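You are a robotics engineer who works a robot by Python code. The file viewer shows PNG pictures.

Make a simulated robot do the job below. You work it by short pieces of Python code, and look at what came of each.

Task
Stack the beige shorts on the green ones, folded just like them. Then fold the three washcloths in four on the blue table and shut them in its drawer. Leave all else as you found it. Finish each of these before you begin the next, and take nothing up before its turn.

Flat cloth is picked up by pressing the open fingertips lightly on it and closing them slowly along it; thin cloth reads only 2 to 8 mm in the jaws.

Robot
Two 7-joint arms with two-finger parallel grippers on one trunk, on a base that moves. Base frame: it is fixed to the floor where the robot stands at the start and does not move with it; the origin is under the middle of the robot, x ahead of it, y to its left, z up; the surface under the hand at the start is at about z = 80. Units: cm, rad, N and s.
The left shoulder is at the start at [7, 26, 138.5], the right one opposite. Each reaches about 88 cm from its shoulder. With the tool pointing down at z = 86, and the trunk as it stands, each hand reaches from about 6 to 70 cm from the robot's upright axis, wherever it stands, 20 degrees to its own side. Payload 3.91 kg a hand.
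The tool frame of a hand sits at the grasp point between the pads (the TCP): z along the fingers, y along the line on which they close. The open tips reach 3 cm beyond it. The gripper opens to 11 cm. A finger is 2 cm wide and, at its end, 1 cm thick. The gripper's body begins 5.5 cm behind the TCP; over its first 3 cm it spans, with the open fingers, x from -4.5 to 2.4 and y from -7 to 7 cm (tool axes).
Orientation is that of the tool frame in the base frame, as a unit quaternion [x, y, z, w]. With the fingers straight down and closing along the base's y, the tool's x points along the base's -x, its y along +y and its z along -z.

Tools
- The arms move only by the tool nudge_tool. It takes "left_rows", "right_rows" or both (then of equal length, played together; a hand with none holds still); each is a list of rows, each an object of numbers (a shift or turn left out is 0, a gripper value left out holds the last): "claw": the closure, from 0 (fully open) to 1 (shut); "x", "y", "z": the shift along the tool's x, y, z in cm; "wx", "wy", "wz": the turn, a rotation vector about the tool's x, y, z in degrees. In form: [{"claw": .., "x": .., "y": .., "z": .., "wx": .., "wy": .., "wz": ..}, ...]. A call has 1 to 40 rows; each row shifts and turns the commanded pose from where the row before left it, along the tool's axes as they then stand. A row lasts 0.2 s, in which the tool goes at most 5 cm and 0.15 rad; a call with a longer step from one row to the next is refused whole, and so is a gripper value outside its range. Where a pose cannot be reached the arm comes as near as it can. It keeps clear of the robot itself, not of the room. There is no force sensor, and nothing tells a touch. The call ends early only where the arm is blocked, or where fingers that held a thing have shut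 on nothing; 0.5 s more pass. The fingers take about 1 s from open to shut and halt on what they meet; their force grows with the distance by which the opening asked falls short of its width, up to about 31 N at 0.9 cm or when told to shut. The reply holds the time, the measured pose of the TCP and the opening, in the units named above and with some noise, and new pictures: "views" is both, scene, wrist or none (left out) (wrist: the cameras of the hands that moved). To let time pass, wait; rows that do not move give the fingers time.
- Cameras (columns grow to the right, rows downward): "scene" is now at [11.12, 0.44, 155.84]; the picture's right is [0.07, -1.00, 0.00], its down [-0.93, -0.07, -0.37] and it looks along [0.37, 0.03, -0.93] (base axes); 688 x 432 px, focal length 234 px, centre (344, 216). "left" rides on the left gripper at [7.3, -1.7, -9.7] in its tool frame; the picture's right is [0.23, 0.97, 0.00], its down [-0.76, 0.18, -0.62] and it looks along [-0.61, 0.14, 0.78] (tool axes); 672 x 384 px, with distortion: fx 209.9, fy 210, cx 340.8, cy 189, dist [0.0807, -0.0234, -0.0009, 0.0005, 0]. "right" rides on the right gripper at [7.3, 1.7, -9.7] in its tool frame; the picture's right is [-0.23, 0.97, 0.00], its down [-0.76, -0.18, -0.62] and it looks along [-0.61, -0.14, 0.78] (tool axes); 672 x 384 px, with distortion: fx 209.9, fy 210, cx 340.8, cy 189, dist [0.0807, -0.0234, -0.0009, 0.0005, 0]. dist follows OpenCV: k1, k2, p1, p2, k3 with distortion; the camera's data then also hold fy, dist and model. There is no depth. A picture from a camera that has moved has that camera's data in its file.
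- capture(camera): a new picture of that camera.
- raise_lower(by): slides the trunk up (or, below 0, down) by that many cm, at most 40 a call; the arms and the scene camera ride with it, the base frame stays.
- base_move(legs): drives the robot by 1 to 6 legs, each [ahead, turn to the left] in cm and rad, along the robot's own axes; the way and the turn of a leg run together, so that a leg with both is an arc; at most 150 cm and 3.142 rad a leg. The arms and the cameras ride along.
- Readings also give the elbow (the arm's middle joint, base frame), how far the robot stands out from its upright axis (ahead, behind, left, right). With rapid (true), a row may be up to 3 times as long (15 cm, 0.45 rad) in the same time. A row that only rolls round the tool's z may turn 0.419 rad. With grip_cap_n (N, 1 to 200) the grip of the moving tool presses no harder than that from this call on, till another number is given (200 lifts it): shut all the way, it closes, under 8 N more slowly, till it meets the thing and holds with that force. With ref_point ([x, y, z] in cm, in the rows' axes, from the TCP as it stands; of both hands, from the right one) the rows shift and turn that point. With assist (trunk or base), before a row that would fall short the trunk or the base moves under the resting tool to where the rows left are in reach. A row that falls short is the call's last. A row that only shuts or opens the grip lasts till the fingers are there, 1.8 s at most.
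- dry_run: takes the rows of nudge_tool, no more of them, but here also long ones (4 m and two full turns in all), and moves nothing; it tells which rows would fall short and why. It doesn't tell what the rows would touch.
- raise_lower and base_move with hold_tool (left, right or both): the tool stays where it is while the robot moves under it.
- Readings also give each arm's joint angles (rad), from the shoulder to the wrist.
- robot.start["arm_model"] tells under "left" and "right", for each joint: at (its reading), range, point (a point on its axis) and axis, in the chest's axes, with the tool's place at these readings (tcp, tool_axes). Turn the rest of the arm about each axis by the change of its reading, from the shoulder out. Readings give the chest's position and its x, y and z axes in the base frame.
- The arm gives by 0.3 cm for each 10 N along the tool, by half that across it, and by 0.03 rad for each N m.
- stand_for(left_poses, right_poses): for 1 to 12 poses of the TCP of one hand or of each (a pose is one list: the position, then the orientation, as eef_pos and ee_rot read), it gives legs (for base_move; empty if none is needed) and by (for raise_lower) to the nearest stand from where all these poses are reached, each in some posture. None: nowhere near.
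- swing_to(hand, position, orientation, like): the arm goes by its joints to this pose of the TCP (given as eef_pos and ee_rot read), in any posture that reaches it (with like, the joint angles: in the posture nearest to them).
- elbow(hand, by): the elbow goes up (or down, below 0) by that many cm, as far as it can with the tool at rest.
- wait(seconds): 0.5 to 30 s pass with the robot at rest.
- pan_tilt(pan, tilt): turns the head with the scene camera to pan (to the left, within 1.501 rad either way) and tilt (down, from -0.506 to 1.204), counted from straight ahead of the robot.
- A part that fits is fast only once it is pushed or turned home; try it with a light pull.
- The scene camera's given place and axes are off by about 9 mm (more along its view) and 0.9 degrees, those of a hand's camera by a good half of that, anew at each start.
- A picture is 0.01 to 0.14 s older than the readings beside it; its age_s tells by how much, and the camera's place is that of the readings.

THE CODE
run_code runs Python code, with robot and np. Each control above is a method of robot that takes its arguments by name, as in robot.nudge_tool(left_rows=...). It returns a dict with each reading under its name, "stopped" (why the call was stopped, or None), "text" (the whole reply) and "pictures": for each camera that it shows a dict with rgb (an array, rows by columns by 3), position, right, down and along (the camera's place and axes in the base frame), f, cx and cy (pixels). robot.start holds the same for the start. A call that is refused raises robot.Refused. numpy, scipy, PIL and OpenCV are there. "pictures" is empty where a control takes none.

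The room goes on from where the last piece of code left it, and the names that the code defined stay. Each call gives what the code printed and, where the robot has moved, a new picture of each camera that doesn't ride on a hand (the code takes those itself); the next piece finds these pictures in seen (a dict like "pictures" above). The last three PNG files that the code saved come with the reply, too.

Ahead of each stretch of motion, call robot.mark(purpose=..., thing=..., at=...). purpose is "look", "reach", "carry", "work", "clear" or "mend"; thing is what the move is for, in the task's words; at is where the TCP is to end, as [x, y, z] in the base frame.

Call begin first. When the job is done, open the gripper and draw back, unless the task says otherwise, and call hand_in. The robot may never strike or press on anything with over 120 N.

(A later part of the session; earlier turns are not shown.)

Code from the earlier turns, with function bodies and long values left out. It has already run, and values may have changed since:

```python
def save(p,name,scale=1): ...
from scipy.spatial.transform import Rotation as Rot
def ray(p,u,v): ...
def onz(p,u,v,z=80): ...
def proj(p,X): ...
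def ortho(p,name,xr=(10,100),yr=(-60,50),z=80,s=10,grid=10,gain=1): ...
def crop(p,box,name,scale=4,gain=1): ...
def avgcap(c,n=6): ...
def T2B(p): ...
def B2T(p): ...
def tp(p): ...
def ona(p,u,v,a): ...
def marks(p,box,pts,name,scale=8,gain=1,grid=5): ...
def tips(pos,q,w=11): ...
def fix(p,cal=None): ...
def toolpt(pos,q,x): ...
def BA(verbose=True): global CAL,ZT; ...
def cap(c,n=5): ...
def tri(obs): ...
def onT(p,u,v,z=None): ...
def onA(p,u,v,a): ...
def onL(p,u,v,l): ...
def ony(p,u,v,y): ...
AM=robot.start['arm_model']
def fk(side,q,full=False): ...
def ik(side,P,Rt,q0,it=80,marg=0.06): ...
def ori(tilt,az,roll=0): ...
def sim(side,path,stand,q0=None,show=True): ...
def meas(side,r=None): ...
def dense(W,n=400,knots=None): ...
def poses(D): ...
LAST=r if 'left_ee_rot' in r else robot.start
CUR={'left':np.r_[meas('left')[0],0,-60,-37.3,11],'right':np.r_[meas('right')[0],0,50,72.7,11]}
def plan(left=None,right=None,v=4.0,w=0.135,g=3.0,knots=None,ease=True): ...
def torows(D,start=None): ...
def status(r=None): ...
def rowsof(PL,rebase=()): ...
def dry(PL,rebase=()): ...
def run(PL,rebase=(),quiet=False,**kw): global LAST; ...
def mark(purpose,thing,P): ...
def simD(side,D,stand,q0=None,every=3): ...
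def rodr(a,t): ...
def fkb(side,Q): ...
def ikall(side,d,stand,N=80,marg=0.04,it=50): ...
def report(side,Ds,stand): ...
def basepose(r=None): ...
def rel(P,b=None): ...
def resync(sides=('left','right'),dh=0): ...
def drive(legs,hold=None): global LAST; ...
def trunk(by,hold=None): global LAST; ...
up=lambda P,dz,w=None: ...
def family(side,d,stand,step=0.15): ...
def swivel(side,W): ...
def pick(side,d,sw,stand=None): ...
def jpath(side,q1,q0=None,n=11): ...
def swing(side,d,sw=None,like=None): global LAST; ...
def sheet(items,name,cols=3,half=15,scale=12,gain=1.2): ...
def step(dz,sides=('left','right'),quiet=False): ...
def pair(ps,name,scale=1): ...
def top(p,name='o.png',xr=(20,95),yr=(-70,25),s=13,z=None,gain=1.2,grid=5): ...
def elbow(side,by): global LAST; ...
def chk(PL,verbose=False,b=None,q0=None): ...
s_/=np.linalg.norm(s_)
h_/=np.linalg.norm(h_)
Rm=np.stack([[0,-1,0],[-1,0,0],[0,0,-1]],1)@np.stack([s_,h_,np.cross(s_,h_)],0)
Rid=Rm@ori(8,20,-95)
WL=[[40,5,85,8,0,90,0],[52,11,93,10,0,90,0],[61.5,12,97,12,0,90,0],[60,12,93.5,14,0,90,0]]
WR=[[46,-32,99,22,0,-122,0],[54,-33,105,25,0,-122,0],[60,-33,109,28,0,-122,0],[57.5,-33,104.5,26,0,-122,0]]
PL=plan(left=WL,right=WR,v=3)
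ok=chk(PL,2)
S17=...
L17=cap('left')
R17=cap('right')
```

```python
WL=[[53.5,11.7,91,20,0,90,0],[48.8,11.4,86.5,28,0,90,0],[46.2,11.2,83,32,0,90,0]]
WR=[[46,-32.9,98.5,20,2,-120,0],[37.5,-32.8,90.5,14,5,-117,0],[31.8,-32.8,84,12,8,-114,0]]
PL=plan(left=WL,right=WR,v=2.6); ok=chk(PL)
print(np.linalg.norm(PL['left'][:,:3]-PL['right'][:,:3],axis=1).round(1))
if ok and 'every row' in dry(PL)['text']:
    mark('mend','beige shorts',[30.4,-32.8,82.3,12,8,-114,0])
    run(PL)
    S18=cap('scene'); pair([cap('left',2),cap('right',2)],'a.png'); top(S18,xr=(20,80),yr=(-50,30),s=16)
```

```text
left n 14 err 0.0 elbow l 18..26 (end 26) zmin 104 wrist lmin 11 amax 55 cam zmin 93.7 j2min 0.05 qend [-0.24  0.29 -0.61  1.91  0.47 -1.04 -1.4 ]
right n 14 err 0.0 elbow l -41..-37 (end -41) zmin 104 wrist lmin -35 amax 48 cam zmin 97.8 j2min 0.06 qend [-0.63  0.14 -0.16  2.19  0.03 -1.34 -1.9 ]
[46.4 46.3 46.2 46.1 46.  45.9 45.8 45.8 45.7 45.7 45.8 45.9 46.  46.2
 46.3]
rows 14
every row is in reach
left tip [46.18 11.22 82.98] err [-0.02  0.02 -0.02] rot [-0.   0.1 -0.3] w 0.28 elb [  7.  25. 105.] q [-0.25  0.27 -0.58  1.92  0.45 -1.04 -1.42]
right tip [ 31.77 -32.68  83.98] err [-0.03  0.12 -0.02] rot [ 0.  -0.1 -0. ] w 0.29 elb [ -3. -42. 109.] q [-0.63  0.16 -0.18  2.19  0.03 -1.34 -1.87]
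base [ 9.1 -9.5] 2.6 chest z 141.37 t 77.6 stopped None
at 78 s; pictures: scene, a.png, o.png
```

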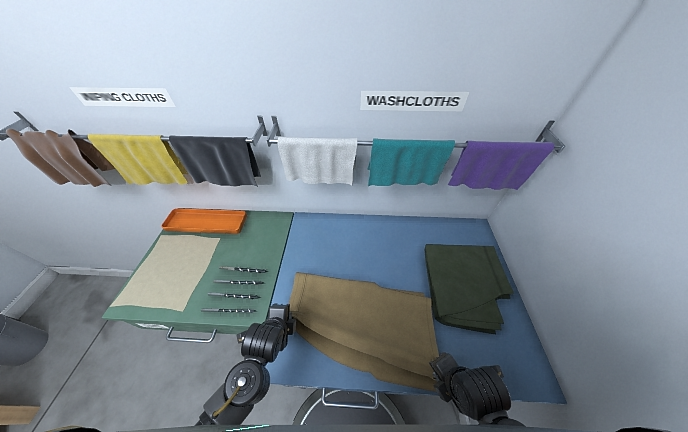

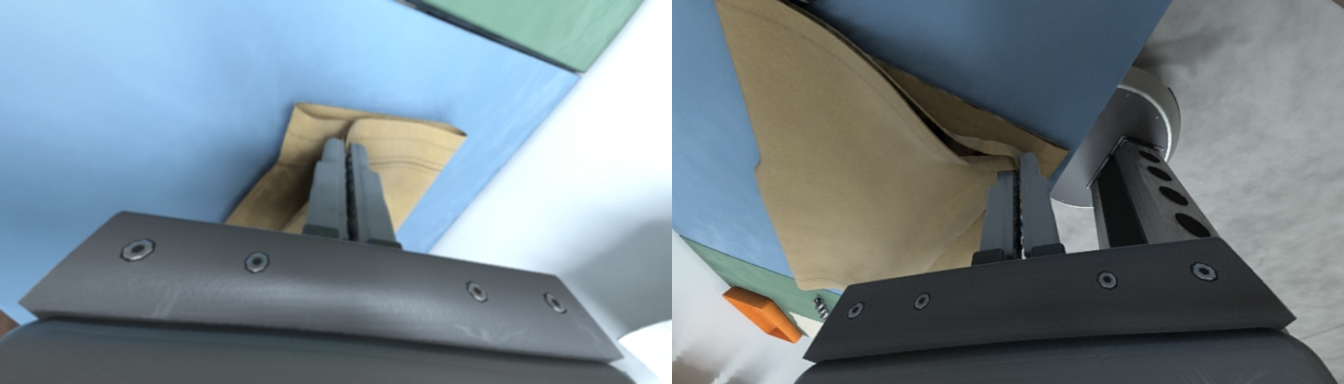

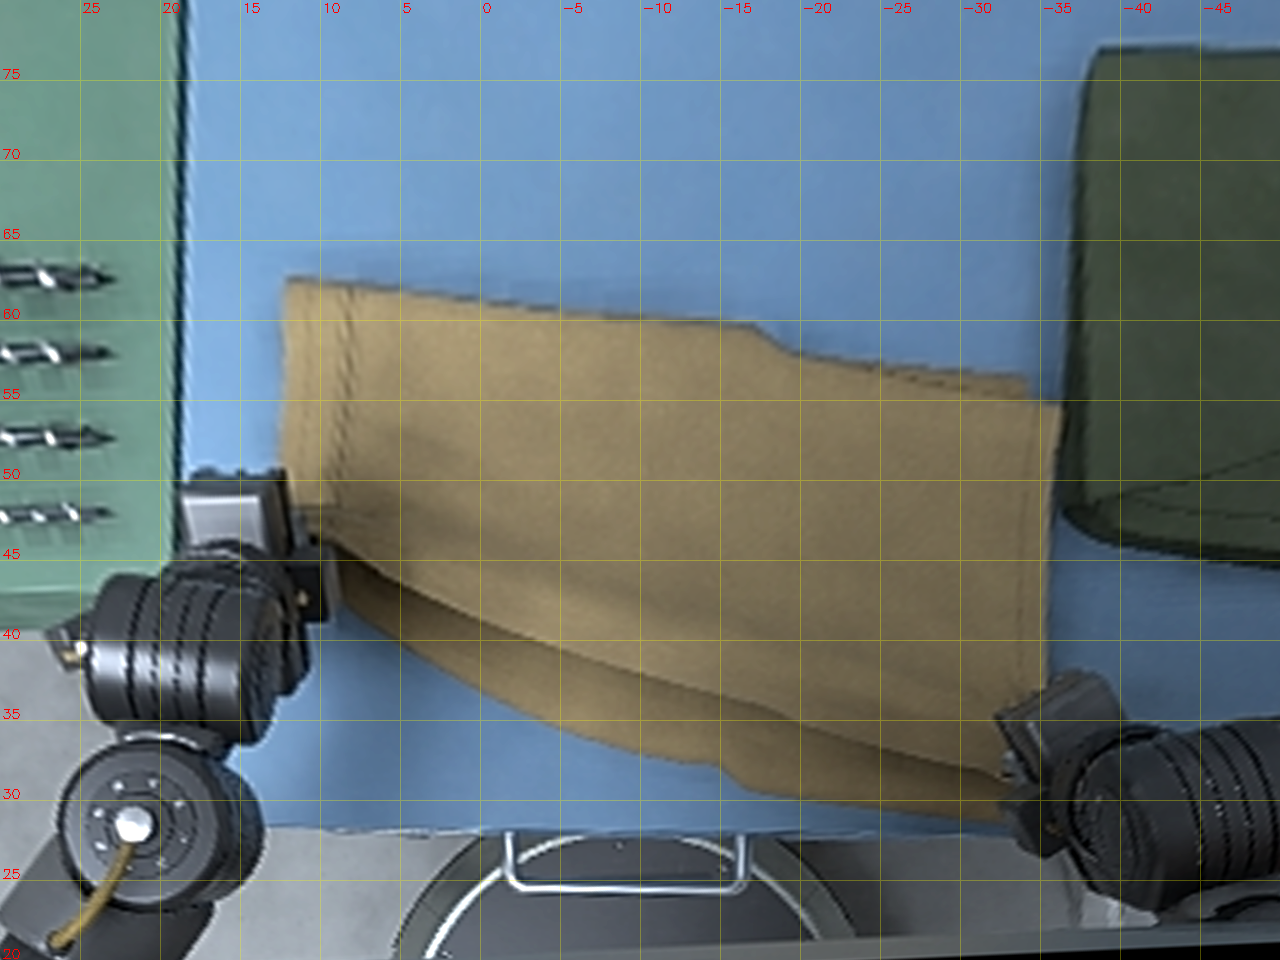

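```python
PL=plan(left=[[47.2,11.3,82.3,34,0,90,0],[47.0,11.3,81.5,36,0,90,0]],right=[[33,-32.2,83,12,8,-114,0],[32.8,-31.8,81.7,12,8,-114,0]],v=1.0); ok=chk(PL)
run(PL)
S19=cap('scene'); pair([cap('left',2),cap('right',2)],'a.png'); top(S19,xr=(20,80),yr=(-50,30),s=16)
```

```text
left n 5 err 0.0 elbow l 25..25 (end 25) zmin 105 wrist lmin 11 amax 35 cam zmin 91.6 j2min 0.26 qend [-0.26  0.26 -0.58  1.84  0.44 -0.9  -1.39]
right n 5 err 0.0 elbow l -43..-41 (end -43) zmin 108 wrist lmin -35 amax 28 cam zmin 95.5 j2min 0.15 qend [-0.57  0.2  -0.26  2.1   0.09 -1.3  -1.85]
left tip [47.03 11.27 81.46] err [ 0.03 -0.03 -0.04] rot [ 0.1  0.2 -0. ] w 0.28 elb [  7.  24. 105.] q [-0.26  0.26 -0.57  1.84  0.43 -0.9  -1.4 ]
right tip [ 32.83 -31.93  81.72] err [ 0.03 -0.13  0.02] rot [-0.1 -0.1 -0.2] w 0.29 elb [ -0. -44. 108.] q [-0.57  0.22 -0.29  2.1   0.11 -1.3  -1.83]
base [ 9.1 -9.5] 2.6 chest z 141.4 t 79.3 stopped None
at 79 s; pictures: scene, a.png, o.png
```

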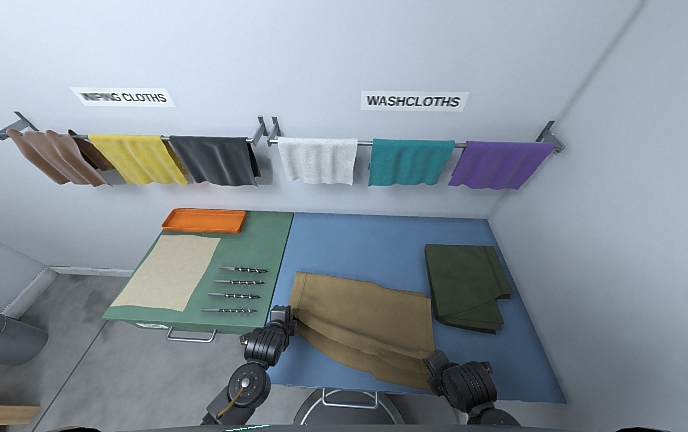

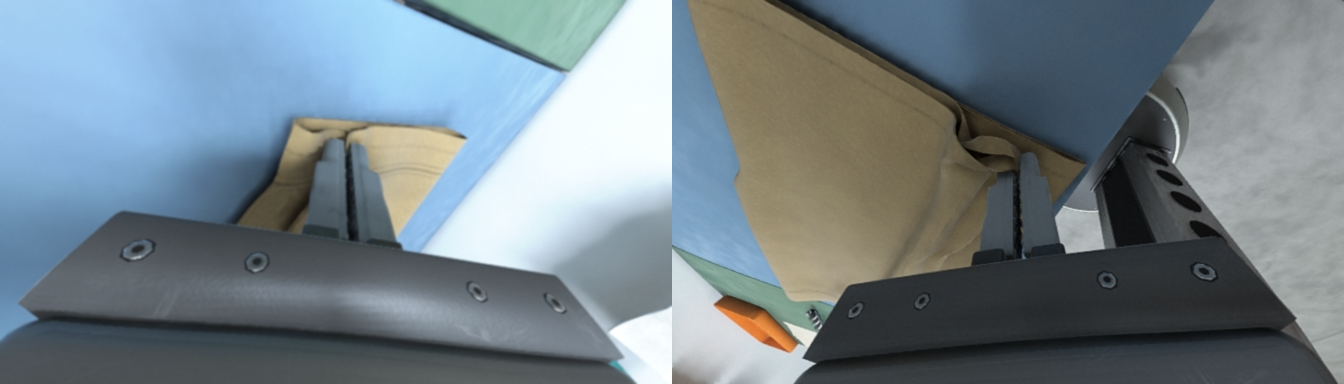

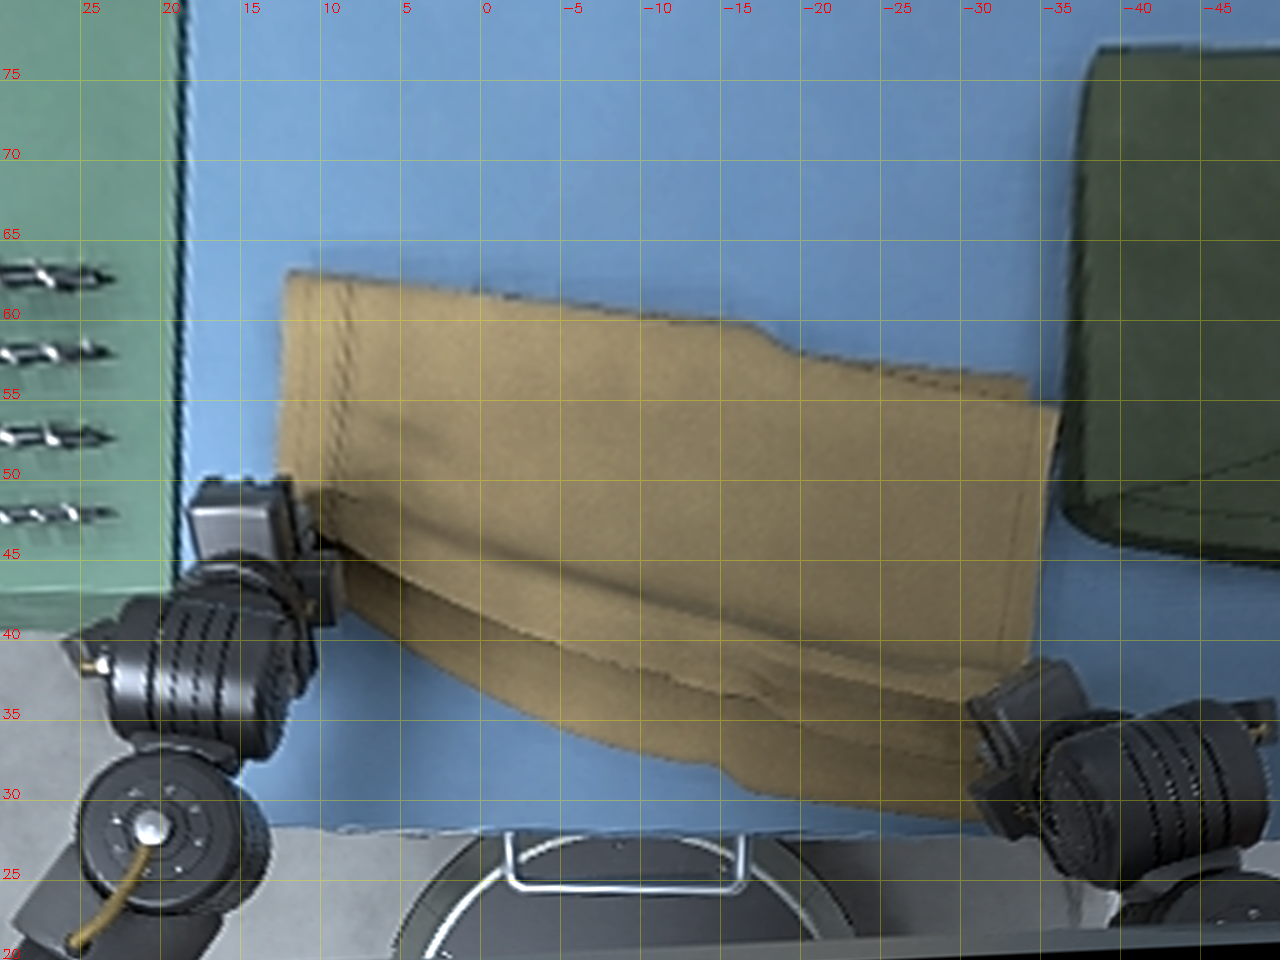

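```python
run(plan(left=[[45.2,11.6,81.4,36,0,90,0]],right=[[30.8,-32.5,81.6,12,8,-114,0]],v=1.2),quiet=True)
oL=[46,17,91,10,0,90,4]; oR=[36,-37,91,10,5,-112,4]
mark('clear','beige shorts',oL)
PL=plan(left=[[44.2,11.8,82.2,36,0,90,3],[42.5,13.5,85,30,0,90,4],oL],right=[[30.3,-32.8,81.9,12,8,-114,3],[30.5,-34,85,12,8,-114,4],oR],v=3,g=1.5); ok=chk(PL)
if ok: run(PL)
S20=cap('scene'); L20=cap('left'); R20=cap('right'); pair([L20,R20],'a.png'); top(S20,xr=(20,80),yr=(-50,30),s=16)
```

```text
left n 8 err 0.0 elbow l 18..27 (end 18) zmin 104 wrist lmin 12 amax 42 cam zmin 91.5 j2min 0.05 qend [-0.13  0.05 -0.09  2.11  0.12 -1.8  -1.62]
right n 8 err 0.0 elbow l -45..-27 (end -28) zmin 107 wrist lmin -37 amax 32 cam zmin 95.4 j2min -0.28 qend [-0.45 -0.23  0.28  2.36 -0.07 -1.7  -2.28]
STOPPED clock: 82.9
left_eef_pos: [34.2, 27.29, 85.02]
left_ee_rot: [0.527, 0.793, 0.255, 0.171]
left_width: 3.36
left_joint angles: [-0.342, 0.295, -0.581, 1.93, 0.483, -0.897, -1.431]
left_elbow: [-5.9, 25.2, 105.9]
right_eef_pos: [40.28, -19.01, 85.27]
right_ee_rot: [0.948, -0.301, 0.07, -0.08]
right_width: 3.38
right_joint angles: [-0.276, 0.757, -0.866, 2.15, -0.148, -1.255, -0.86]
right_elbow: [34.1, -50.71, 112.8]
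left joints allow a turn about the tool's z of: [2.967, -1.92]
right joints allow a turn about the tool's z of: [2.793, -3.491]
trunk travel left (down, up): [-92.4, 1.6]
robot x, y, heading: [12.03, -5.29, 0.441]
stands out: [38.0, 28.0, 43.0, 58.0]
chest position: [11.76, -5.6, 141.39]
chest axes: [[0.9045, 0.4265, -0.0002], [-0.4265, 0.9045, 0.0], [0.0002, 0.0001, 1.0]]
head pan, tilt: [0.0, 0.881]
stopped in row 4 (right hand): the arm was blocked; the commanded pose is now the measured one
left tip [43.83 11.98 82.59] err [-2.17 -5.02 -8.41] rot [ -0.1 -25.7   0.1] w 3.36 elb [  4.  26. 106.] q [-0.34  0.3  -0.58  1.93  0.48 -0.9  -1.43]
right tip [ 30.46 -32.98  82.34] err [-5.54  4.02 -8.66] rot [-0.  -2.2  5.1] w 3.38 elb [ 12. -60. 113.] q [-0.28  0.76 -0.87  2.15 -0.15 -1.25 -0.86]
base [ 9.1 -9.5] 2.6 chest z 141.39 t 82.9 stopped stopped in row 4 (right hand): the arm was blocked; the commanded pose is now the measured one
at 83 s; pictures: scene, a.png, o.png
```

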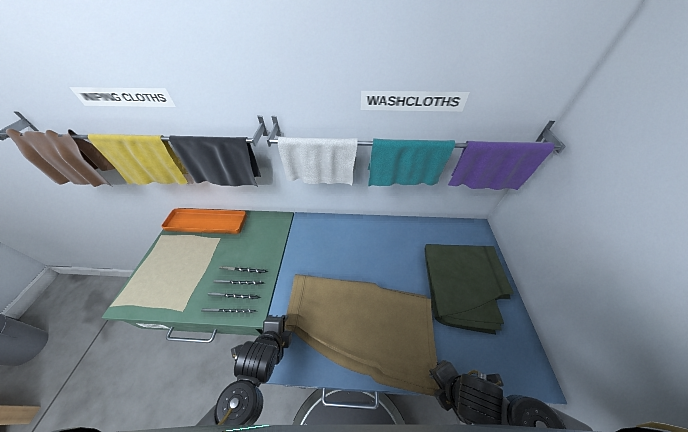

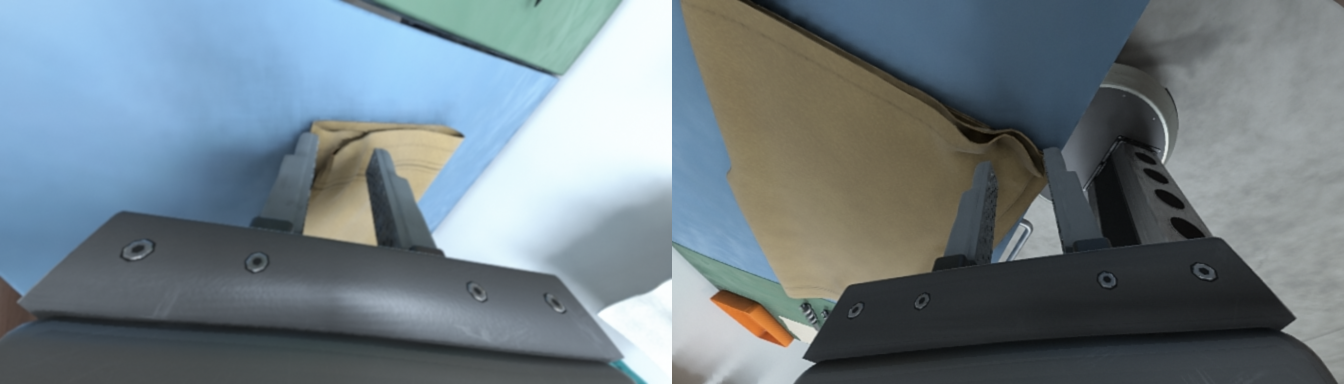

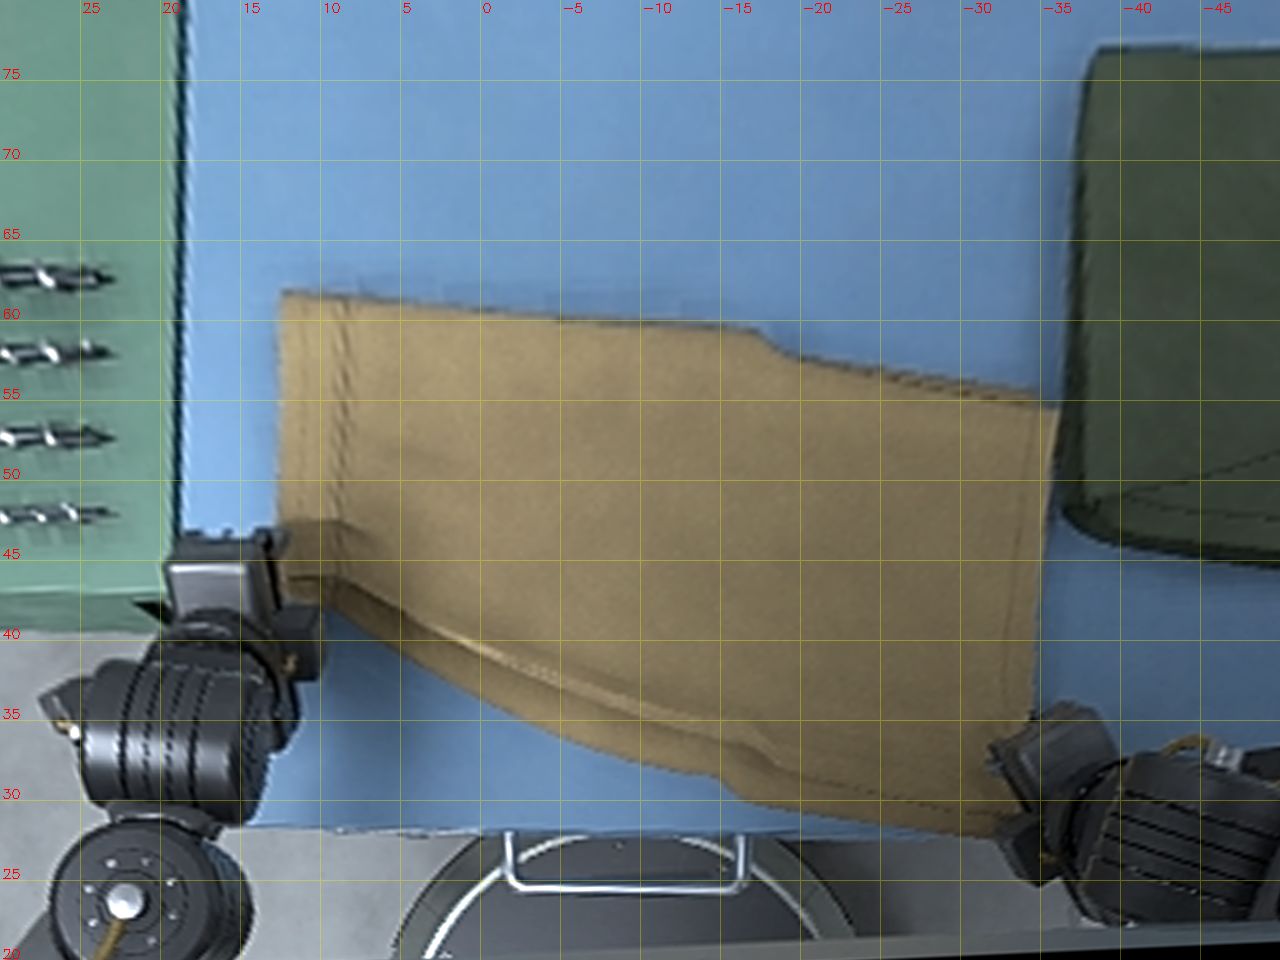

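```python
resync(); CUR['left'][6]=CUR['right'][6]=3.4
mark('mend','beige shorts',CUR['right'])
elbow('right',-5)
print({k:v for k,v in robot.dry_run(right_rows=[{'z':-1}]).items() if k!='pictures'})
def chk(PL,verbose=False,b=None,q0=None):
    ok=True; b=basepose() if b is None else b
    for s in PL:
        out=sim(s,[(d[:3],ori(*d[3:6])) for d in PL[s]],b,np.array(LAST[s+'_joint angles']) if q0 is None else q0[s],False)
        W=np.array([o[2] for o in out]); e=max(o[1] for o in out); Q=np.array([o[0] for o in out]); rg=np.array(AM[s]['range'])
        mg=np.minimum(Q-rg[:,0],rg[:,1]-Q)[1:].min(0)
        cam=np.array([d[:3]+ori(*d[3:6])@[8.3,-1.7 if s=='left' else 1.7,-13.7] for d in PL[s]])
        print(s,'n',len(W)-1,'err %.1f'%e,'elbow l %.0f..%.0f zmin %.0f end'%(W[:,3,1].min(),W[:,3,1].max(),W[:,3,2].min()),W[-1,3].round(0),'wrist lmin %.0f amax %.0f'%(W[:,4:6,1].min(),W[:,4:6,0].max()),'camz %.1f'%cam[:,2].min(),'j2min %.2f'%Q[:,1].min(),'margin j%d %.2f'%(mg.argmin()+1,mg.min()),'qend',Q[-1].round(2))
        if verbose:
            for d,w,q in list(zip(PL[s],W,Q))[::verbose]: print('  ',d.round(0),q.round(2),w[3].round(0))
        if W[2:,3,1].min(initial=0)<-56 or W[:,4:6,1].min()<-61: ok=False; print('  !! near the side wall')
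        if s=='right' and (e>0.1 or mg.min()<0.1 or Q[:,1].min()<-0.02): ok=False; print('  !! right arm may change posture')
        SIMQ[s]=Q[-1]; SIMW[s]=W
    return ok
SIMQ={}; SIMW={}
```

```text
left tip [43.84 11.95 82.62] err [ 0.01 -0.03  0.03] rot [ 0.  -0.  -0.2] w 3.36 elb [  4.  26. 106.] q [-0.34  0.3  -0.58  1.93  0.48 -0.9  -1.43]
right tip [ 30.43 -32.93  82.29] err [-0.03  0.06 -0.05] rot [ 0. -0.  0.] w 3.38 elb [ -1. -47. 110.] q [-0.62  0.32 -0.3   2.15  0.01 -1.26 -1.66]
base [ 9.1 -9.5] 2.6 chest z 141.4 t 84.4 stopped None
{'stopped': None, 'text': 'every row is in reach', 'every row is in reach': ''}
at 85 s; pictures: scene
```

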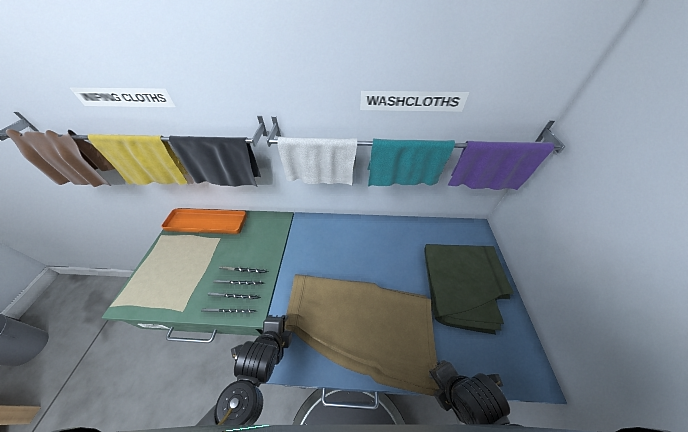

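```python
pP=np.array([52.5,7.0,81.9,24,0,90,3.4])
WL=[[45.5,11,85.5,32,0,90,3.4],[50.5,8,84.5,26,0,90,3.4],pP]
WR=[[31.5,-33,85,15,8,-113,3.4],[35,-33,87,19,8,-112,4],[39,-33,88,22,8,-110,4.5]]
PL=plan(left=WL,right=WR,v=3); ok=chk(PL)
if ok and 'every row' in dry(PL)['text']:
    mark('reach','beige shorts',pP)
    run(PL)
    S21=cap('scene'); R21=cap('right'); top(S21,xr=(20,80),yr=(-50,30),s=16); save(R21,'a.png',1.8)
```

```text
left n 6 err 0.0 elbow l 18..26 zmin 103 end [ 15.  18. 103.] wrist lmin 7 amax 44 camz 92.7 j2min 0.06 margin j2 0.47 qend [-0.06  0.06 -0.51  1.7   0.47 -1.21 -1.57]
right n 6 err 0.0 elbow l -48..-43 zmin 107 end [  2. -43. 107.] wrist lmin -39 amax 31 camz 96.1 j2min 0.19 margin j4 0.25 qend [-0.51  0.19 -0.04  2.25 -0.46 -1.31 -1.39]
rows 6
every row is in reach
left tip [52.47  6.89 81.93] err [-0.03 -0.11  0.03] rot [ 0.  -0.1 -0.1] w 3.35 elb [ 15.  17. 104.] q [-0.06  0.06 -0.51  1.7   0.47 -1.2  -1.58]
right tip [ 38.97 -33.04  87.95] err [-0.03 -0.04 -0.05] rot [-0.1 -0.  -0.1] w 4.58 elb [  2. -45. 108.] q [-0.5   0.26 -0.12  2.24 -0.4  -1.3  -1.35]
base [ 9.1 -9.5] 2.6 chest z 141.44 t 86.4 stopped None
at 86 s; pictures: scene, o.png, a.png
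```

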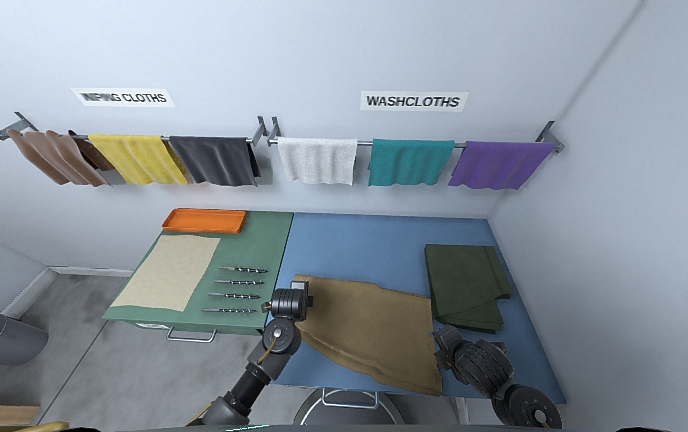

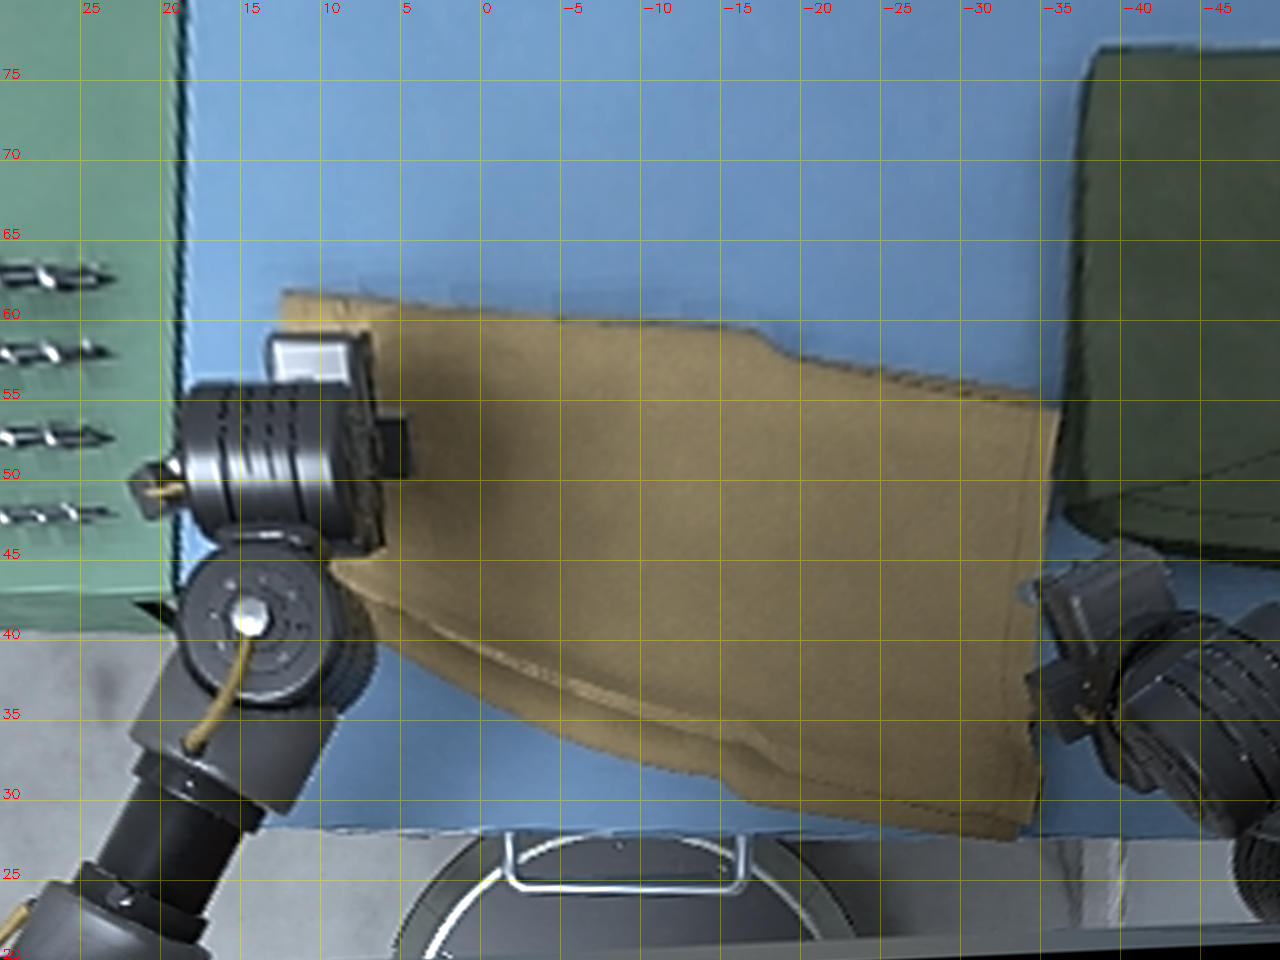

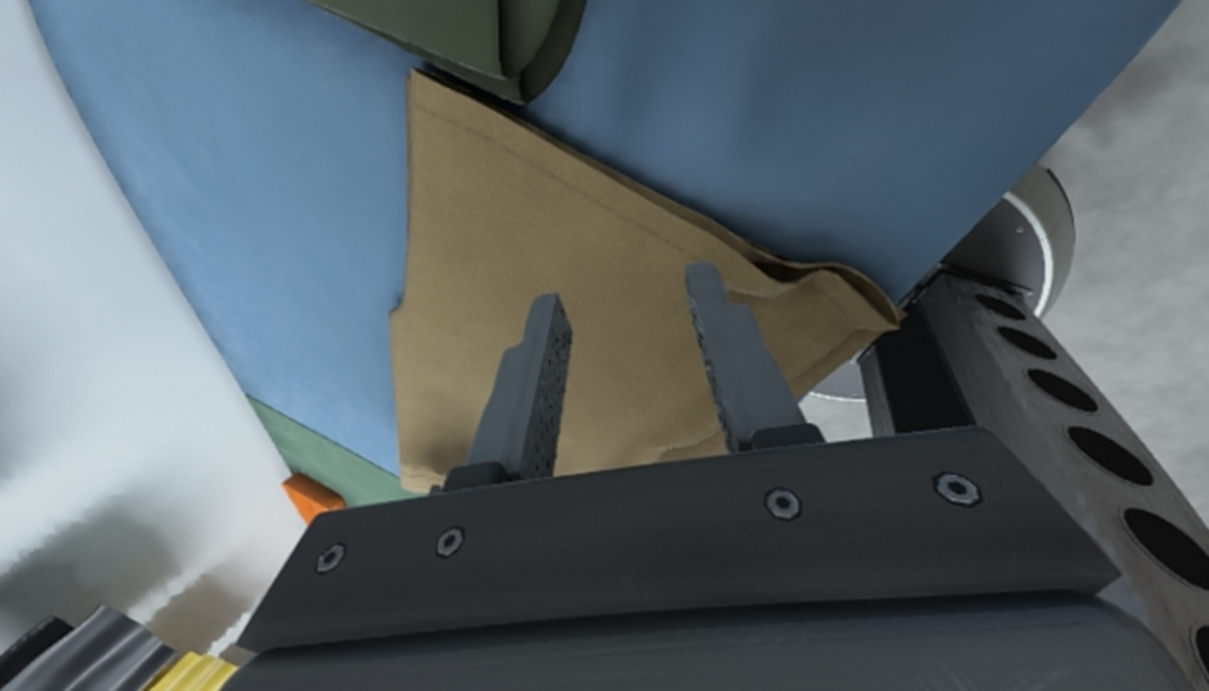

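```python
mark('work','beige shorts',[54,11.8,81.3,24,0,90,3.4])
step(-0.6,('left',))
e=meas('left')[0][2]-CUR['left'][2]
if e<0.12: step(-0.25,('left',))
d=CUR['left'].copy(); d[0]+=1.4; d[1]+=4.8
run(plan(left=[d],v=1.3))
S22=cap('scene'); top(S22,xr=(20,80),yr=(-50,30),s=16)
```

```text
left tip [52.48  6.93 81.56] err [-0.02 -0.07  0.26] rot [-0.  -0.1 -0. ] w 3.32 elb [ 15.  17. 104.] q [-0.06  0.05 -0.5   1.69  0.46 -1.19 -1.57]
right tip [ 38.91 -33.02  87.96] err [-0.09 -0.02 -0.04] rot [ 0.  -0.  -0.1] w 4.58 elb [  2. -45. 108.] q [-0.5   0.25 -0.1   2.24 -0.42 -1.3  -1.34]
base [ 9.1 -9.5] 2.6 chest z 141.46 t 87.0 stopped None
left tip [53.83 11.57 81.58] err [-0.07 -0.23  0.28] rot [-0.2 -0.1 -0. ] w 3.32 elb [ 14.  17. 104.] q [-0.08  0.03 -0.26  1.7   0.22 -1.19 -1.57]
right tip [ 38.93 -33.01  87.94] err [-0.07 -0.01 -0.06] rot [ 0.  -0.  -0.1] w 4.58 elb [  2. -45. 108.] q [-0.5   0.24 -0.09  2.24 -0.44 -1.31 -1.34]
base [ 9.1 -9.5] 2.6 chest z 141.44 t 88.3 stopped None
at 88 s; pictures: scene, o.png
```

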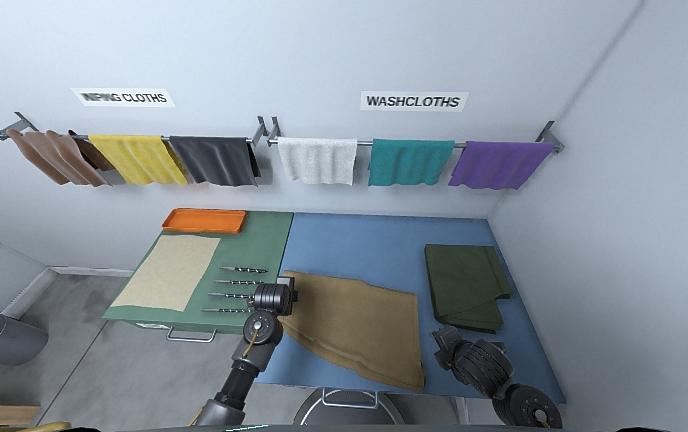

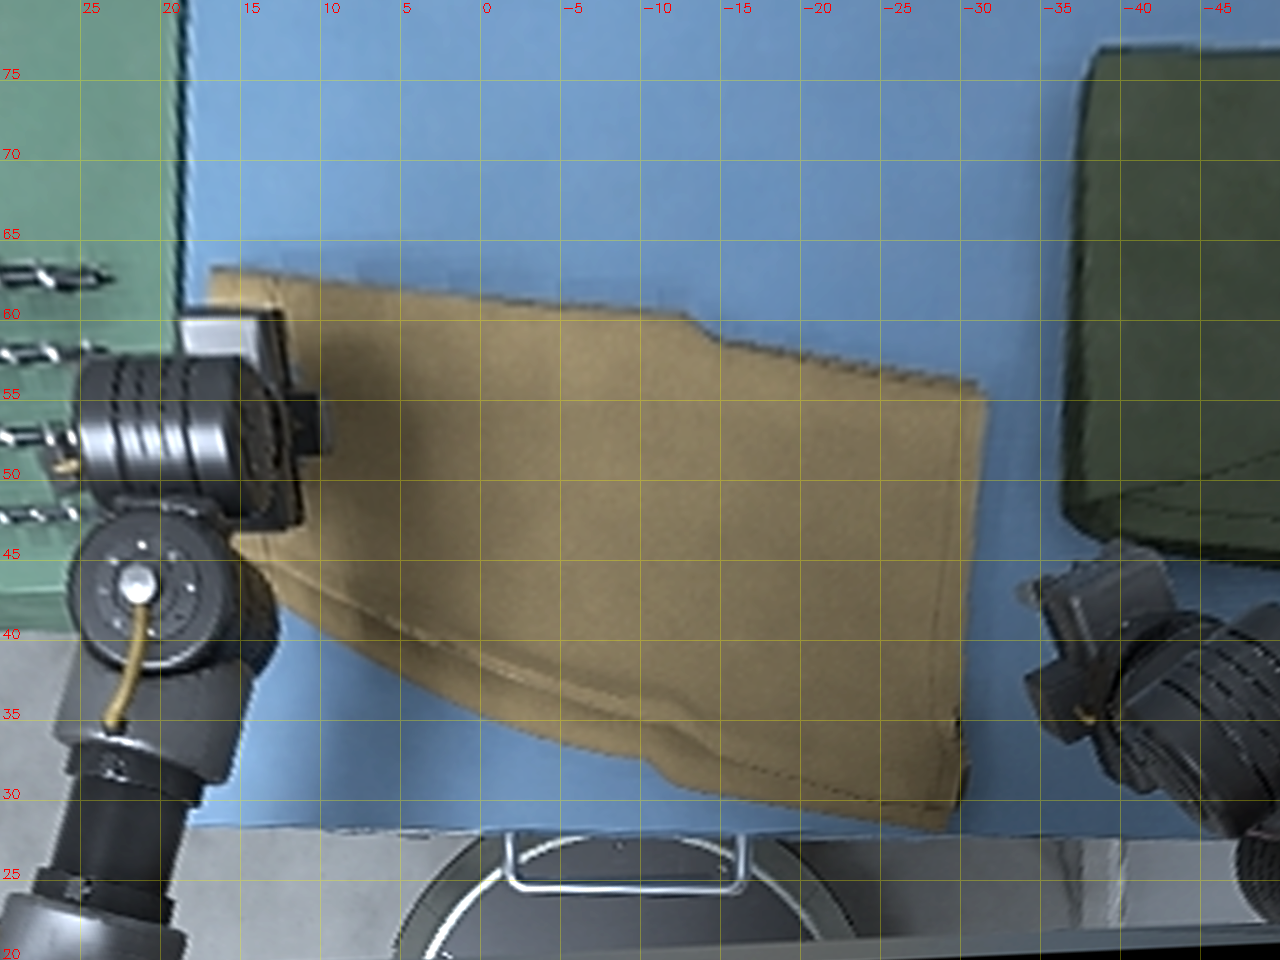

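```python
hR=[31.5,-28.2,80.4,8,85,90,4.2]; hL=[53,-30,80.4,8,85,90,4.2]
FR=[hR,[33,-12,96,0,85,90,0],[34.3,4,83,-12,85,90,0]]; FL=[hL,[54.4,-13.5,96,-8,85,90,0],[55.8,2.5,83,-25,85,90,0]]
CL=[[46,-10,80.6,8,85,90,5],[50,-10,112,-30,90,90,0],[61,-60,112,-60,90,90,0],[61,-39,85,-45,90,90,0]]
def rep2(side,Ds,stand):
    for d in Ds:
        Q,W,e=ikall(side,d,stand,N=200)
        if len(Q)==0: print(' ',side,np.round(d[:4]),'NONE %.1f'%e); continue
        rg=np.array(AM[side]['range']).copy(); rg[1,0]=-0.15; mg=np.minimum(Q-rg[:,0],rg[:,1]-Q).min(1); sw=swivel(side,W); i=mg.argmax(); g=mg>0.12
        print(' ',side,np.round(d[:4]),'m%.2f'%mg[i],'sw%.0f'%sw[i],Q[i].round(2),'elb',W[i,3].round(0),'sw range',(sw[g].min().round(),sw[g].max().round()) if g.any() else None)
for stand in [(-3,-8,-20,141),(-3,-8,-20,131),(0,-12,-25,133)]:
    print(stand); rep2('right',FR,stand); rep2('left',FL+CL,stand)
```

```text
(-3, -8, -20, 141)
  right [ 32. -28.  80.   8.] m0.40 sw101 [ 0.99  0.25 -1.85  1.48 -0.96 -0.43  2.43] elb [ 22. -51. 120.] sw range (np.float64(62.0), np.float64(124.0))
  right [ 33 -12  96   0] NONE 0.4
  right [ 34.   4.  83. -12.] NONE 6.9
  left [ 53. -30.  80.   8.] NONE 4.1
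  left [ 54. -14.  96.  -8.] m0.19 sw108 [ 1.32  0.38 -1.69  1.39 -1.19 -0.15  2.82] elb [ 49.  12. 132.] sw range (np.float64(96.0), np.float64(109.0))
  left [ 56.   2.  83. -25.] m0.77 sw112 [ 0.95  0.76 -1.62  1.25 -0.7   0.08  2.23] elb [ 43.  28. 124.] sw range (np.float64(-18.0), np.float64(120.0))
  left [ 46. -10.  81.   8.] m0.21 sw105 [ 1.01  0.18 -1.72  1.14 -1.24 -0.45  2.79] elb [ 44.   7. 120.] sw range (np.float64(6.0), np.float64(107.0))
  left [ 50 -10 112 -30] m-0.20 sw-152 [ 2.03 -0.35  2.49  2.03  1.21 -0.11 -2.74] elb [ 40.  -8. 155.] sw range None
  left [ 61 -60 112 -60] NONE 5.9
  left [ 61 -39  85 -45] NONE 4.0
(-3, -8, -20, 131)
  right [ 32. -28.  80.   8.] m0.28 sw103 [ 1.17  0.29 -1.8   1.77 -1.17 -0.39  2.72] elb [ 24. -54. 116.] sw range (np.float64(91.0), np.float64(120.0))
  right [ 33 -12  96   0] m-0.11 sw112 [ 1.55 -0.26 -1.75  1.75 -1.41 -0.05 -2.96] elb [ 33. -35. 130.] sw range None
  right [ 34.   4.  83. -12.] NONE 7.0
  left [ 53. -30.  80.   8.] m-0.21 sw30 [ 0.92 -0.36 -0.43  0.38 -0.33 -1.44  1.12] elb [ 35. -10. 112.] sw range None
  left [ 54. -14.  96.  -8.] m0.06 sw103 [ 1.44  0.41 -1.54  1.54 -1.4  -0.09  2.94] elb [ 50.  13. 126.] sw range None
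  left [ 56.   2.  83. -25.] m0.55 sw115 [ 1.22  0.89 -1.79  1.57 -0.74  0.06  2.45] elb [ 45.  32. 121.] sw range (np.float64(78.0), np.float64(120.0))
  left [ 46. -10.  81.   8.] m0.06 sw142 [ 1.53  0.07 -2.38  1.58 -0.89 -0.03 -2.94] elb [ 48.   2. 127.] sw range None
  left [ 50 -10 112 -30] m0.04 sw134 [-0.86  2.53  0.68  2.11 -0.4   0.19 -2.91] elb [ 44.  24. 150.] sw range None
  left [ 61 -60 112 -60] NONE 4.6
  left [ 61 -39  85 -45] m0.01 sw129 [ 1.24 -0.14 -2.42  0.44  0.06  0.55 -2.96] elb [ 42.  -5. 117.] sw range None
(0, -12, -25, 133)
  right [ 32. -28.  80.   8.] m0.26 sw99 [ 1.11  0.12 -1.83  1.72 -1.17 -0.45  2.75] elb [ 25. -54. 115.] sw range (np.float64(87.0), np.float64(112.0))
  right [ 33 -12  96   0] NONE 1.8
  right [ 34.   4.  83. -12.] NONE 9.5
  left [ 53. -30.  80.   8.] m0.00 sw68 [ 0.92 -0.15 -0.67  0.52 -1.35 -1.22  2.18] elb [ 42. -11. 113.] sw range None
  left [ 54. -14.  96.  -8.] NONE 0.3
  left [ 56.   2.  83. -25.] m0.67 sw111 [ 0.88  1.12 -1.44  1.69 -0.78 -0.03  2.33] elb [ 45.  32. 121.] sw range (np.float64(78.0), np.float64(123.0))
  left [ 46. -10.  81.   8.] m0.07 sw129 [ 1.37  0.34 -2.2   1.77 -1.06 -0.29 -2.93] elb [ 54.   3. 124.] sw range None
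  left [ 50 -10 112 -30] m0.05 sw85 [ 1.32  1.   -0.99  2.33 -1.42  0.07 -2.95] elb [ 50.  27. 129.] sw range None
  left [ 61 -60 112 -60] m0.01 sw119 [ 1.57 -0.14 -2.02  0.69 -0.15  0.38 -2.96] elb [ 48. -14. 132.] sw range None
  left [ 61 -39  85 -45] m0.40 sw91 [ 1.06  0.25 -1.5   0.96 -0.55  0.08  2.52] elb [ 50.   1. 115.] sw range (np.float64(26.0), np.float64(91.0))
at 88 s; pictures: none, as the robot has not moved
```

```python
def ab(al,be,yaw=0,flip=0,near=None):
    """lean al forward (about the closing axis), be to the left, closing axis at yaw; flip=180: camera on the far side"""
    R=Rot.from_euler('z',yaw,degrees=True).as_matrix()@Rot.from_euler('x',be,degrees=True).as_matrix()@Rot.from_euler('y',-al,degrees=True).as_matrix()@np.diag([-1.,1,-1])@Rot.from_euler('z',flip,degrees=True).as_matrix()
    z=R[:,2]; t=np.degrees(np.arccos(np.clip(-z[2],-1,1))); az=np.degrees(np.arctan2(z[1],z[0])) if t>1e-3 else yaw
    M=ori(t,az,0).T@R; ro=np.degrees(np.arctan2(M[1,0],M[0,0]))
    ro+=360*np.round(((flip if near is None else near)-ro)/360)
    return [t,az,ro]
def W_(a,l,z,al,be,yaw=0,w=0,flip=0): return np.array([a,l,z]+ab(al,be,yaw,flip)+[w])
def trial(side,Ws,stand,sws=(0,15,30,45,60,80),n=24,show=True):
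    D=dense(Ws,n); Q,W,e=ikall(side,D[0],stand,N=200); res=[]
    if len(Q)==0:
        if show: print(' ',side,'start NONE',round(e,1))
        return []
    sw=swivel(side,W); rg=np.array(AM[side]['range']).copy(); rg[1,0]=-0.15
    for t in sws:
        i=np.abs(sw-t).argmin()
        if abs(sw[i]-t)>8: continue
        out=sim(side,[(d[:3],ori(*d[3:6])) for d in D],stand,Q[i],False); QQ=np.array([o[0] for o in out]); WW=np.array([o[2] for o in out])
        mg=np.minimum(QQ-rg[:,0],rg[:,1]-QQ).min(0); err=max(o[1] for o in out)
        res.append((mg.min()-err,t,Q[i]))
        if show: print('  %s sw%3d err %.1f margin j%d %.2f  elbow l %.0f..%.0f zmin %.0f'%(side,t,err,mg.argmin()+1,mg.min(),WW[:,3,1].min(),WW[:,3,1].max(),WW[:,3,2].min()),Q[i].round(2),QQ[-1].round(2))
    return res
FR=[W_(31.5,-28.2,80.8,25,8,-5),W_(33,-12,96,32,0,-5),W_(34.3,4,83,28,-15,-5)]
FL=[W_(53,-30,80.8,25,8,-5),W_(54.4,-13.5,96,32,-12,-5),W_(55.8,2.5,83,25,-35,-5)]
for stand in [(-3,-8,-10,137),(0,-12,-10,135),(-3,-12,0,132),(2,-14,0,138),(-3,-8,-20,137)]:
    print(stand); trial('right',FR,stand); trial('left',FL,stand)
```

```text
(-3, -8, -10, 137)
  right sw  0 err 1.5 margin j2 -0.19  elbow l -52..-22 zmin 100 [-0.27  0.11 -0.36  1.99  0.   -1.23  0.32] [ 0.49 -0.34 -1.62  1.2   0.   -1.67  1.41]
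  right sw 15 err 1.5 margin j2 -0.19  elbow l -51..-22 zmin 100 [-0.18  0.28 -0.52  1.98 -0.16 -1.23  0.71] [ 0.49 -0.34 -1.62  1.2   0.   -1.67  1.41]
  right sw 30 err 1.5 margin j2 -0.19  elbow l -49..-22 zmin 101 [-0.06  0.43 -0.69  1.98 -0.29 -1.22  1.05] [ 0.49 -0.34 -1.62  1.2   0.   -1.67  1.41]
  right sw 45 err 1.5 margin j2 -0.19  elbow l -53..-22 zmin 100 [ 0.13  0.55 -0.94  1.98 -0.38 -1.19  1.39] [ 0.49 -0.34 -1.62  1.2   0.   -1.67  1.41]
  right sw 60 err 1.5 margin j2 -0.19  elbow l -56..-22 zmin 99 [ 0.32  0.62 -1.19  1.98 -0.42 -1.17  1.66] [ 0.49 -0.34 -1.62  1.2   0.   -1.67  1.41]
  right sw 80 err 8.2 margin j2 -0.19  elbow l -58..-22 zmin 106 [ 0.7   0.63 -1.7   1.98 -0.43 -1.12  2.08] [ 0.49 -0.34 -1.62  1.2   0.   -1.67  1.41]
  left start NONE 2.2
(0, -12, -10, 135)
  right sw  0 err 7.8 margin j2 -0.19  elbow l -42..-22 zmin 98 [-0.23  0.17 -0.76  2.06  0.78 -1.27 -0.09] [ 0.47 -0.34 -1.69  1.31  0.14 -1.71  1.35]
  right sw 15 err 3.9 margin j2 -0.19  elbow l -55..-26 zmin 98 [-0.13  0.32 -0.93  2.07  0.66 -1.3   0.25] [ 0.47 -0.34 -1.69  1.31  0.14 -1.71  1.35]
  right sw 30 err 3.9 margin j2 -0.19  elbow l -57..-26 zmin 100 [ 0.03  0.47 -1.09  2.08  0.33 -1.32  0.78] [ 0.47 -0.34 -1.69  1.31  0.14 -1.71  1.35]
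  right sw 45 err 3.9 margin j2 -0.19  elbow l -58..-26 zmin 100 [ 0.23  0.56 -1.23  2.08 -0.14 -1.33  1.4 ] [ 0.47 -0.34 -1.69  1.31  0.14 -1.71  1.35]
  right sw 60 err 3.9 margin j2 -0.19  elbow l -59..-26 zmin 98 [ 0.47  0.57 -1.43  2.07 -0.55 -1.31  1.98] [ 0.47 -0.34 -1.69  1.31  0.14 -1.71  1.35]
  right sw 80 err 3.9 margin j2 -0.19  elbow l -58..-26 zmin 97 [ 0.73  0.51 -1.72  2.06 -0.76 -1.28  2.45] [ 0.47 -0.34 -1.69  1.31  0.14 -1.71  1.35]
  left sw 15 err 0.5 margin j2 -0.19  elbow l -6..13 zmin 98 [ 0.57 -0.35 -1.07  0.84  0.48 -1.33  0.66] [ 0.49 -0.34  0.76  1.52  1.41 -1.73 -1.83]
  left sw 30 err 0.5 margin j2 -0.19  elbow l -4..11 zmin 98 [ 0.63 -0.28 -1.12  0.9   0.03 -1.38  1.12] [ 0.49 -0.34  0.76  1.52  1.41 -1.73 -1.83]
  left sw 45 err 0.5 margin j2 -0.19  elbow l -4..7 zmin 99 [ 0.72 -0.27 -1.15  0.86 -0.41 -1.35  1.56] [ 0.49 -0.34  0.76  1.52  1.41 -1.73 -1.83]
  left sw 60 err 0.5 margin j2 -0.19  elbow l -6..3 zmin 100 [ 0.81 -0.29 -1.23  0.76 -0.71 -1.25  1.9 ] [ 0.49 -0.34  0.76  1.52  1.41 -1.73 -1.83]
  left sw 80 err 0.5 margin j2 -0.19  elbow l -8..1 zmin 100 [ 0.91 -0.34 -1.4   0.66 -0.9  -1.08  2.18] [ 0.49 -0.34  0.76  1.52  1.41 -1.73 -1.83]
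(-3, -12, 0, 132)
  right sw 30 err 6.4 margin j2 -0.19  elbow l -52..-22 zmin 94 [-0.05  0.42 -0.54  2.19 -1.03 -1.42  1.84] [ 0.53 -0.34 -1.51  1.28  0.04 -1.86  1.43]
  right sw 45 err 4.2 margin j2 -0.19  elbow l -59..-22 zmin 100 [ 0.12  0.61 -1.21  2.2   0.56 -1.41  0.85] [ 0.53 -0.34 -1.51  1.28  0.04 -1.86  1.43]
  right sw 60 err 4.2 margin j2 -0.19  elbow l -56..-22 zmin 100 [ 0.34  0.55 -1.61  2.18  1.39 -1.43  0.35] [ 0.53 -0.34 -1.51  1.28  0.04 -1.86  1.43]
  left start NONE 3.0
(2, -14, 0, 138)
  right sw  0 err 7.4 margin j2 -0.19  elbow l -48..-24 zmin 101 [-0.33  0.27 -0.82  2.05  0.83 -1.12  0.12] [ 0.45 -0.34 -1.62  1.2  -0.   -1.72  1.58]
  right sw 15 err 7.4 margin j2 -0.19  elbow l -52..-24 zmin 101 [-0.18  0.4  -1.07  2.05  0.93 -1.16  0.29] [ 0.45 -0.34 -1.62  1.2  -0.   -1.72  1.58]
  right sw 30 err 7.4 margin j2 -0.19  elbow l -55..-24 zmin 101 [-0.    0.5  -1.34  2.04  1.02 -1.2   0.48] [ 0.45 -0.34 -1.62  1.2  -0.   -1.72  1.58]
  right sw 45 err 7.4 margin j2 -0.19  elbow l -57..-24 zmin 101 [ 0.22  0.55 -1.64  2.04  1.06 -1.26  0.71] [ 0.45 -0.34 -1.62  1.2  -0.   -1.72  1.58]
  right sw 60 err 2.8 margin j2 -0.19  elbow l -58..-24 zmin 106 [ 0.42  0.56 -1.92  2.04  1.04 -1.3   0.97] [ 0.45 -0.34 -1.62  1.2  -0.   -1.72  1.58]
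  right sw 80 err 2.8 margin j2 -0.19  elbow l -57..-24 zmin 106 [ 0.74  0.52 -2.25  2.06  0.64 -1.36  1.65] [ 0.45 -0.34 -1.62  1.2  -0.   -1.72  1.58]
  left start NONE 1.2
(-3, -8, -20, 137)
  right sw  0 err 4.3 margin j2 -0.19  elbow l -47..-26 zmin 99 [-0.15  0.08 -0.49  1.88 -0.08 -1.26  0.36] [ 0.46 -0.34 -1.73  1.26  0.22 -1.56  1.15]
  right sw 15 err 4.3 margin j2 -0.19  elbow l -44..-26 zmin 100 [-0.03  0.23 -0.63  1.88 -0.34 -1.24  0.8 ] [ 0.46 -0.34 -1.73  1.26  0.22 -1.56  1.15]
  right sw 30 err 4.3 margin j2 -0.19  elbow l -47..-26 zmin 100 [ 0.11  0.35 -0.81  1.87 -0.51 -1.2   1.18] [ 0.46 -0.34 -1.73  1.26  0.22 -1.56  1.15]
  right sw 45 err 4.3 margin j2 -0.19  elbow l -51..-25 zmin 99 [ 0.28  0.43 -1.03  1.87 -0.59 -1.16  1.49] [ 0.46 -0.34 -1.73  1.26  0.22 -1.56  1.15]
  right sw 60 err 4.3 margin j2 -0.19  elbow l -55..-25 zmin 99 [ 0.49  0.48 -1.31  1.87 -0.62 -1.11  1.78] [ 0.46 -0.34 -1.73  1.26  0.22 -1.56  1.15]
  right sw 80 err 7.4 margin j2 -0.19  elbow l -56..-26 zmin 106 [ 0.7   0.48 -1.59  1.87 -0.61 -1.06  2.01] [ 0.46 -0.34 -1.73  1.26  0.22 -1.56  1.15]
  left sw  0 err 1.0 margin j2 -0.19  elbow l -7..14 zmin 100 [ 0.62 -0.36 -0.84  0.63  0.56 -1.18  0.58] [ 0.67 -0.34  1.22  1.5   1.36 -1.56 -2.03]
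  left sw 15 err 1.0 margin j2 -0.19  elbow l -6..14 zmin 100 [ 0.64 -0.3  -0.93  0.69  0.37 -1.25  0.8 ] [ 0.67 -0.34  1.22  1.5   1.36 -1.56 -2.03]
  left sw 30 err 1.0 margin j2 -0.19  elbow l -5..14 zmin 100 [ 0.68 -0.24 -1.    0.74  0.07 -1.29  1.12] [ 0.67 -0.34  1.22  1.5   1.36 -1.56 -2.03]
  left sw 45 err 1.1 margin j2 -0.19  elbow l -5..11 zmin 100 [ 0.75 -0.22 -1.07  0.71 -0.3  -1.27  1.51] [ 0.6  -0.32  1.64  1.49 -1.41 -1.55  0.29]
  left sw 60 err 1.1 margin j2 -0.19  elbow l -6..8 zmin 101 [ 0.82 -0.23 -1.15  0.64 -0.54 -1.19  1.78] [ 0.6  -0.32  1.64  1.49 -1.41 -1.55  0.29]
  left sw 80 err 1.1 margin j2 -0.19  elbow l -8..6 zmin 101 [ 0.9  -0.27 -1.3   0.52 -0.73 -1.05  2.03] [ 0.6  -0.32  1.64  1.49 -1.41 -1.55  0.29]
at 88 s; pictures: none, as the robot has not moved
```

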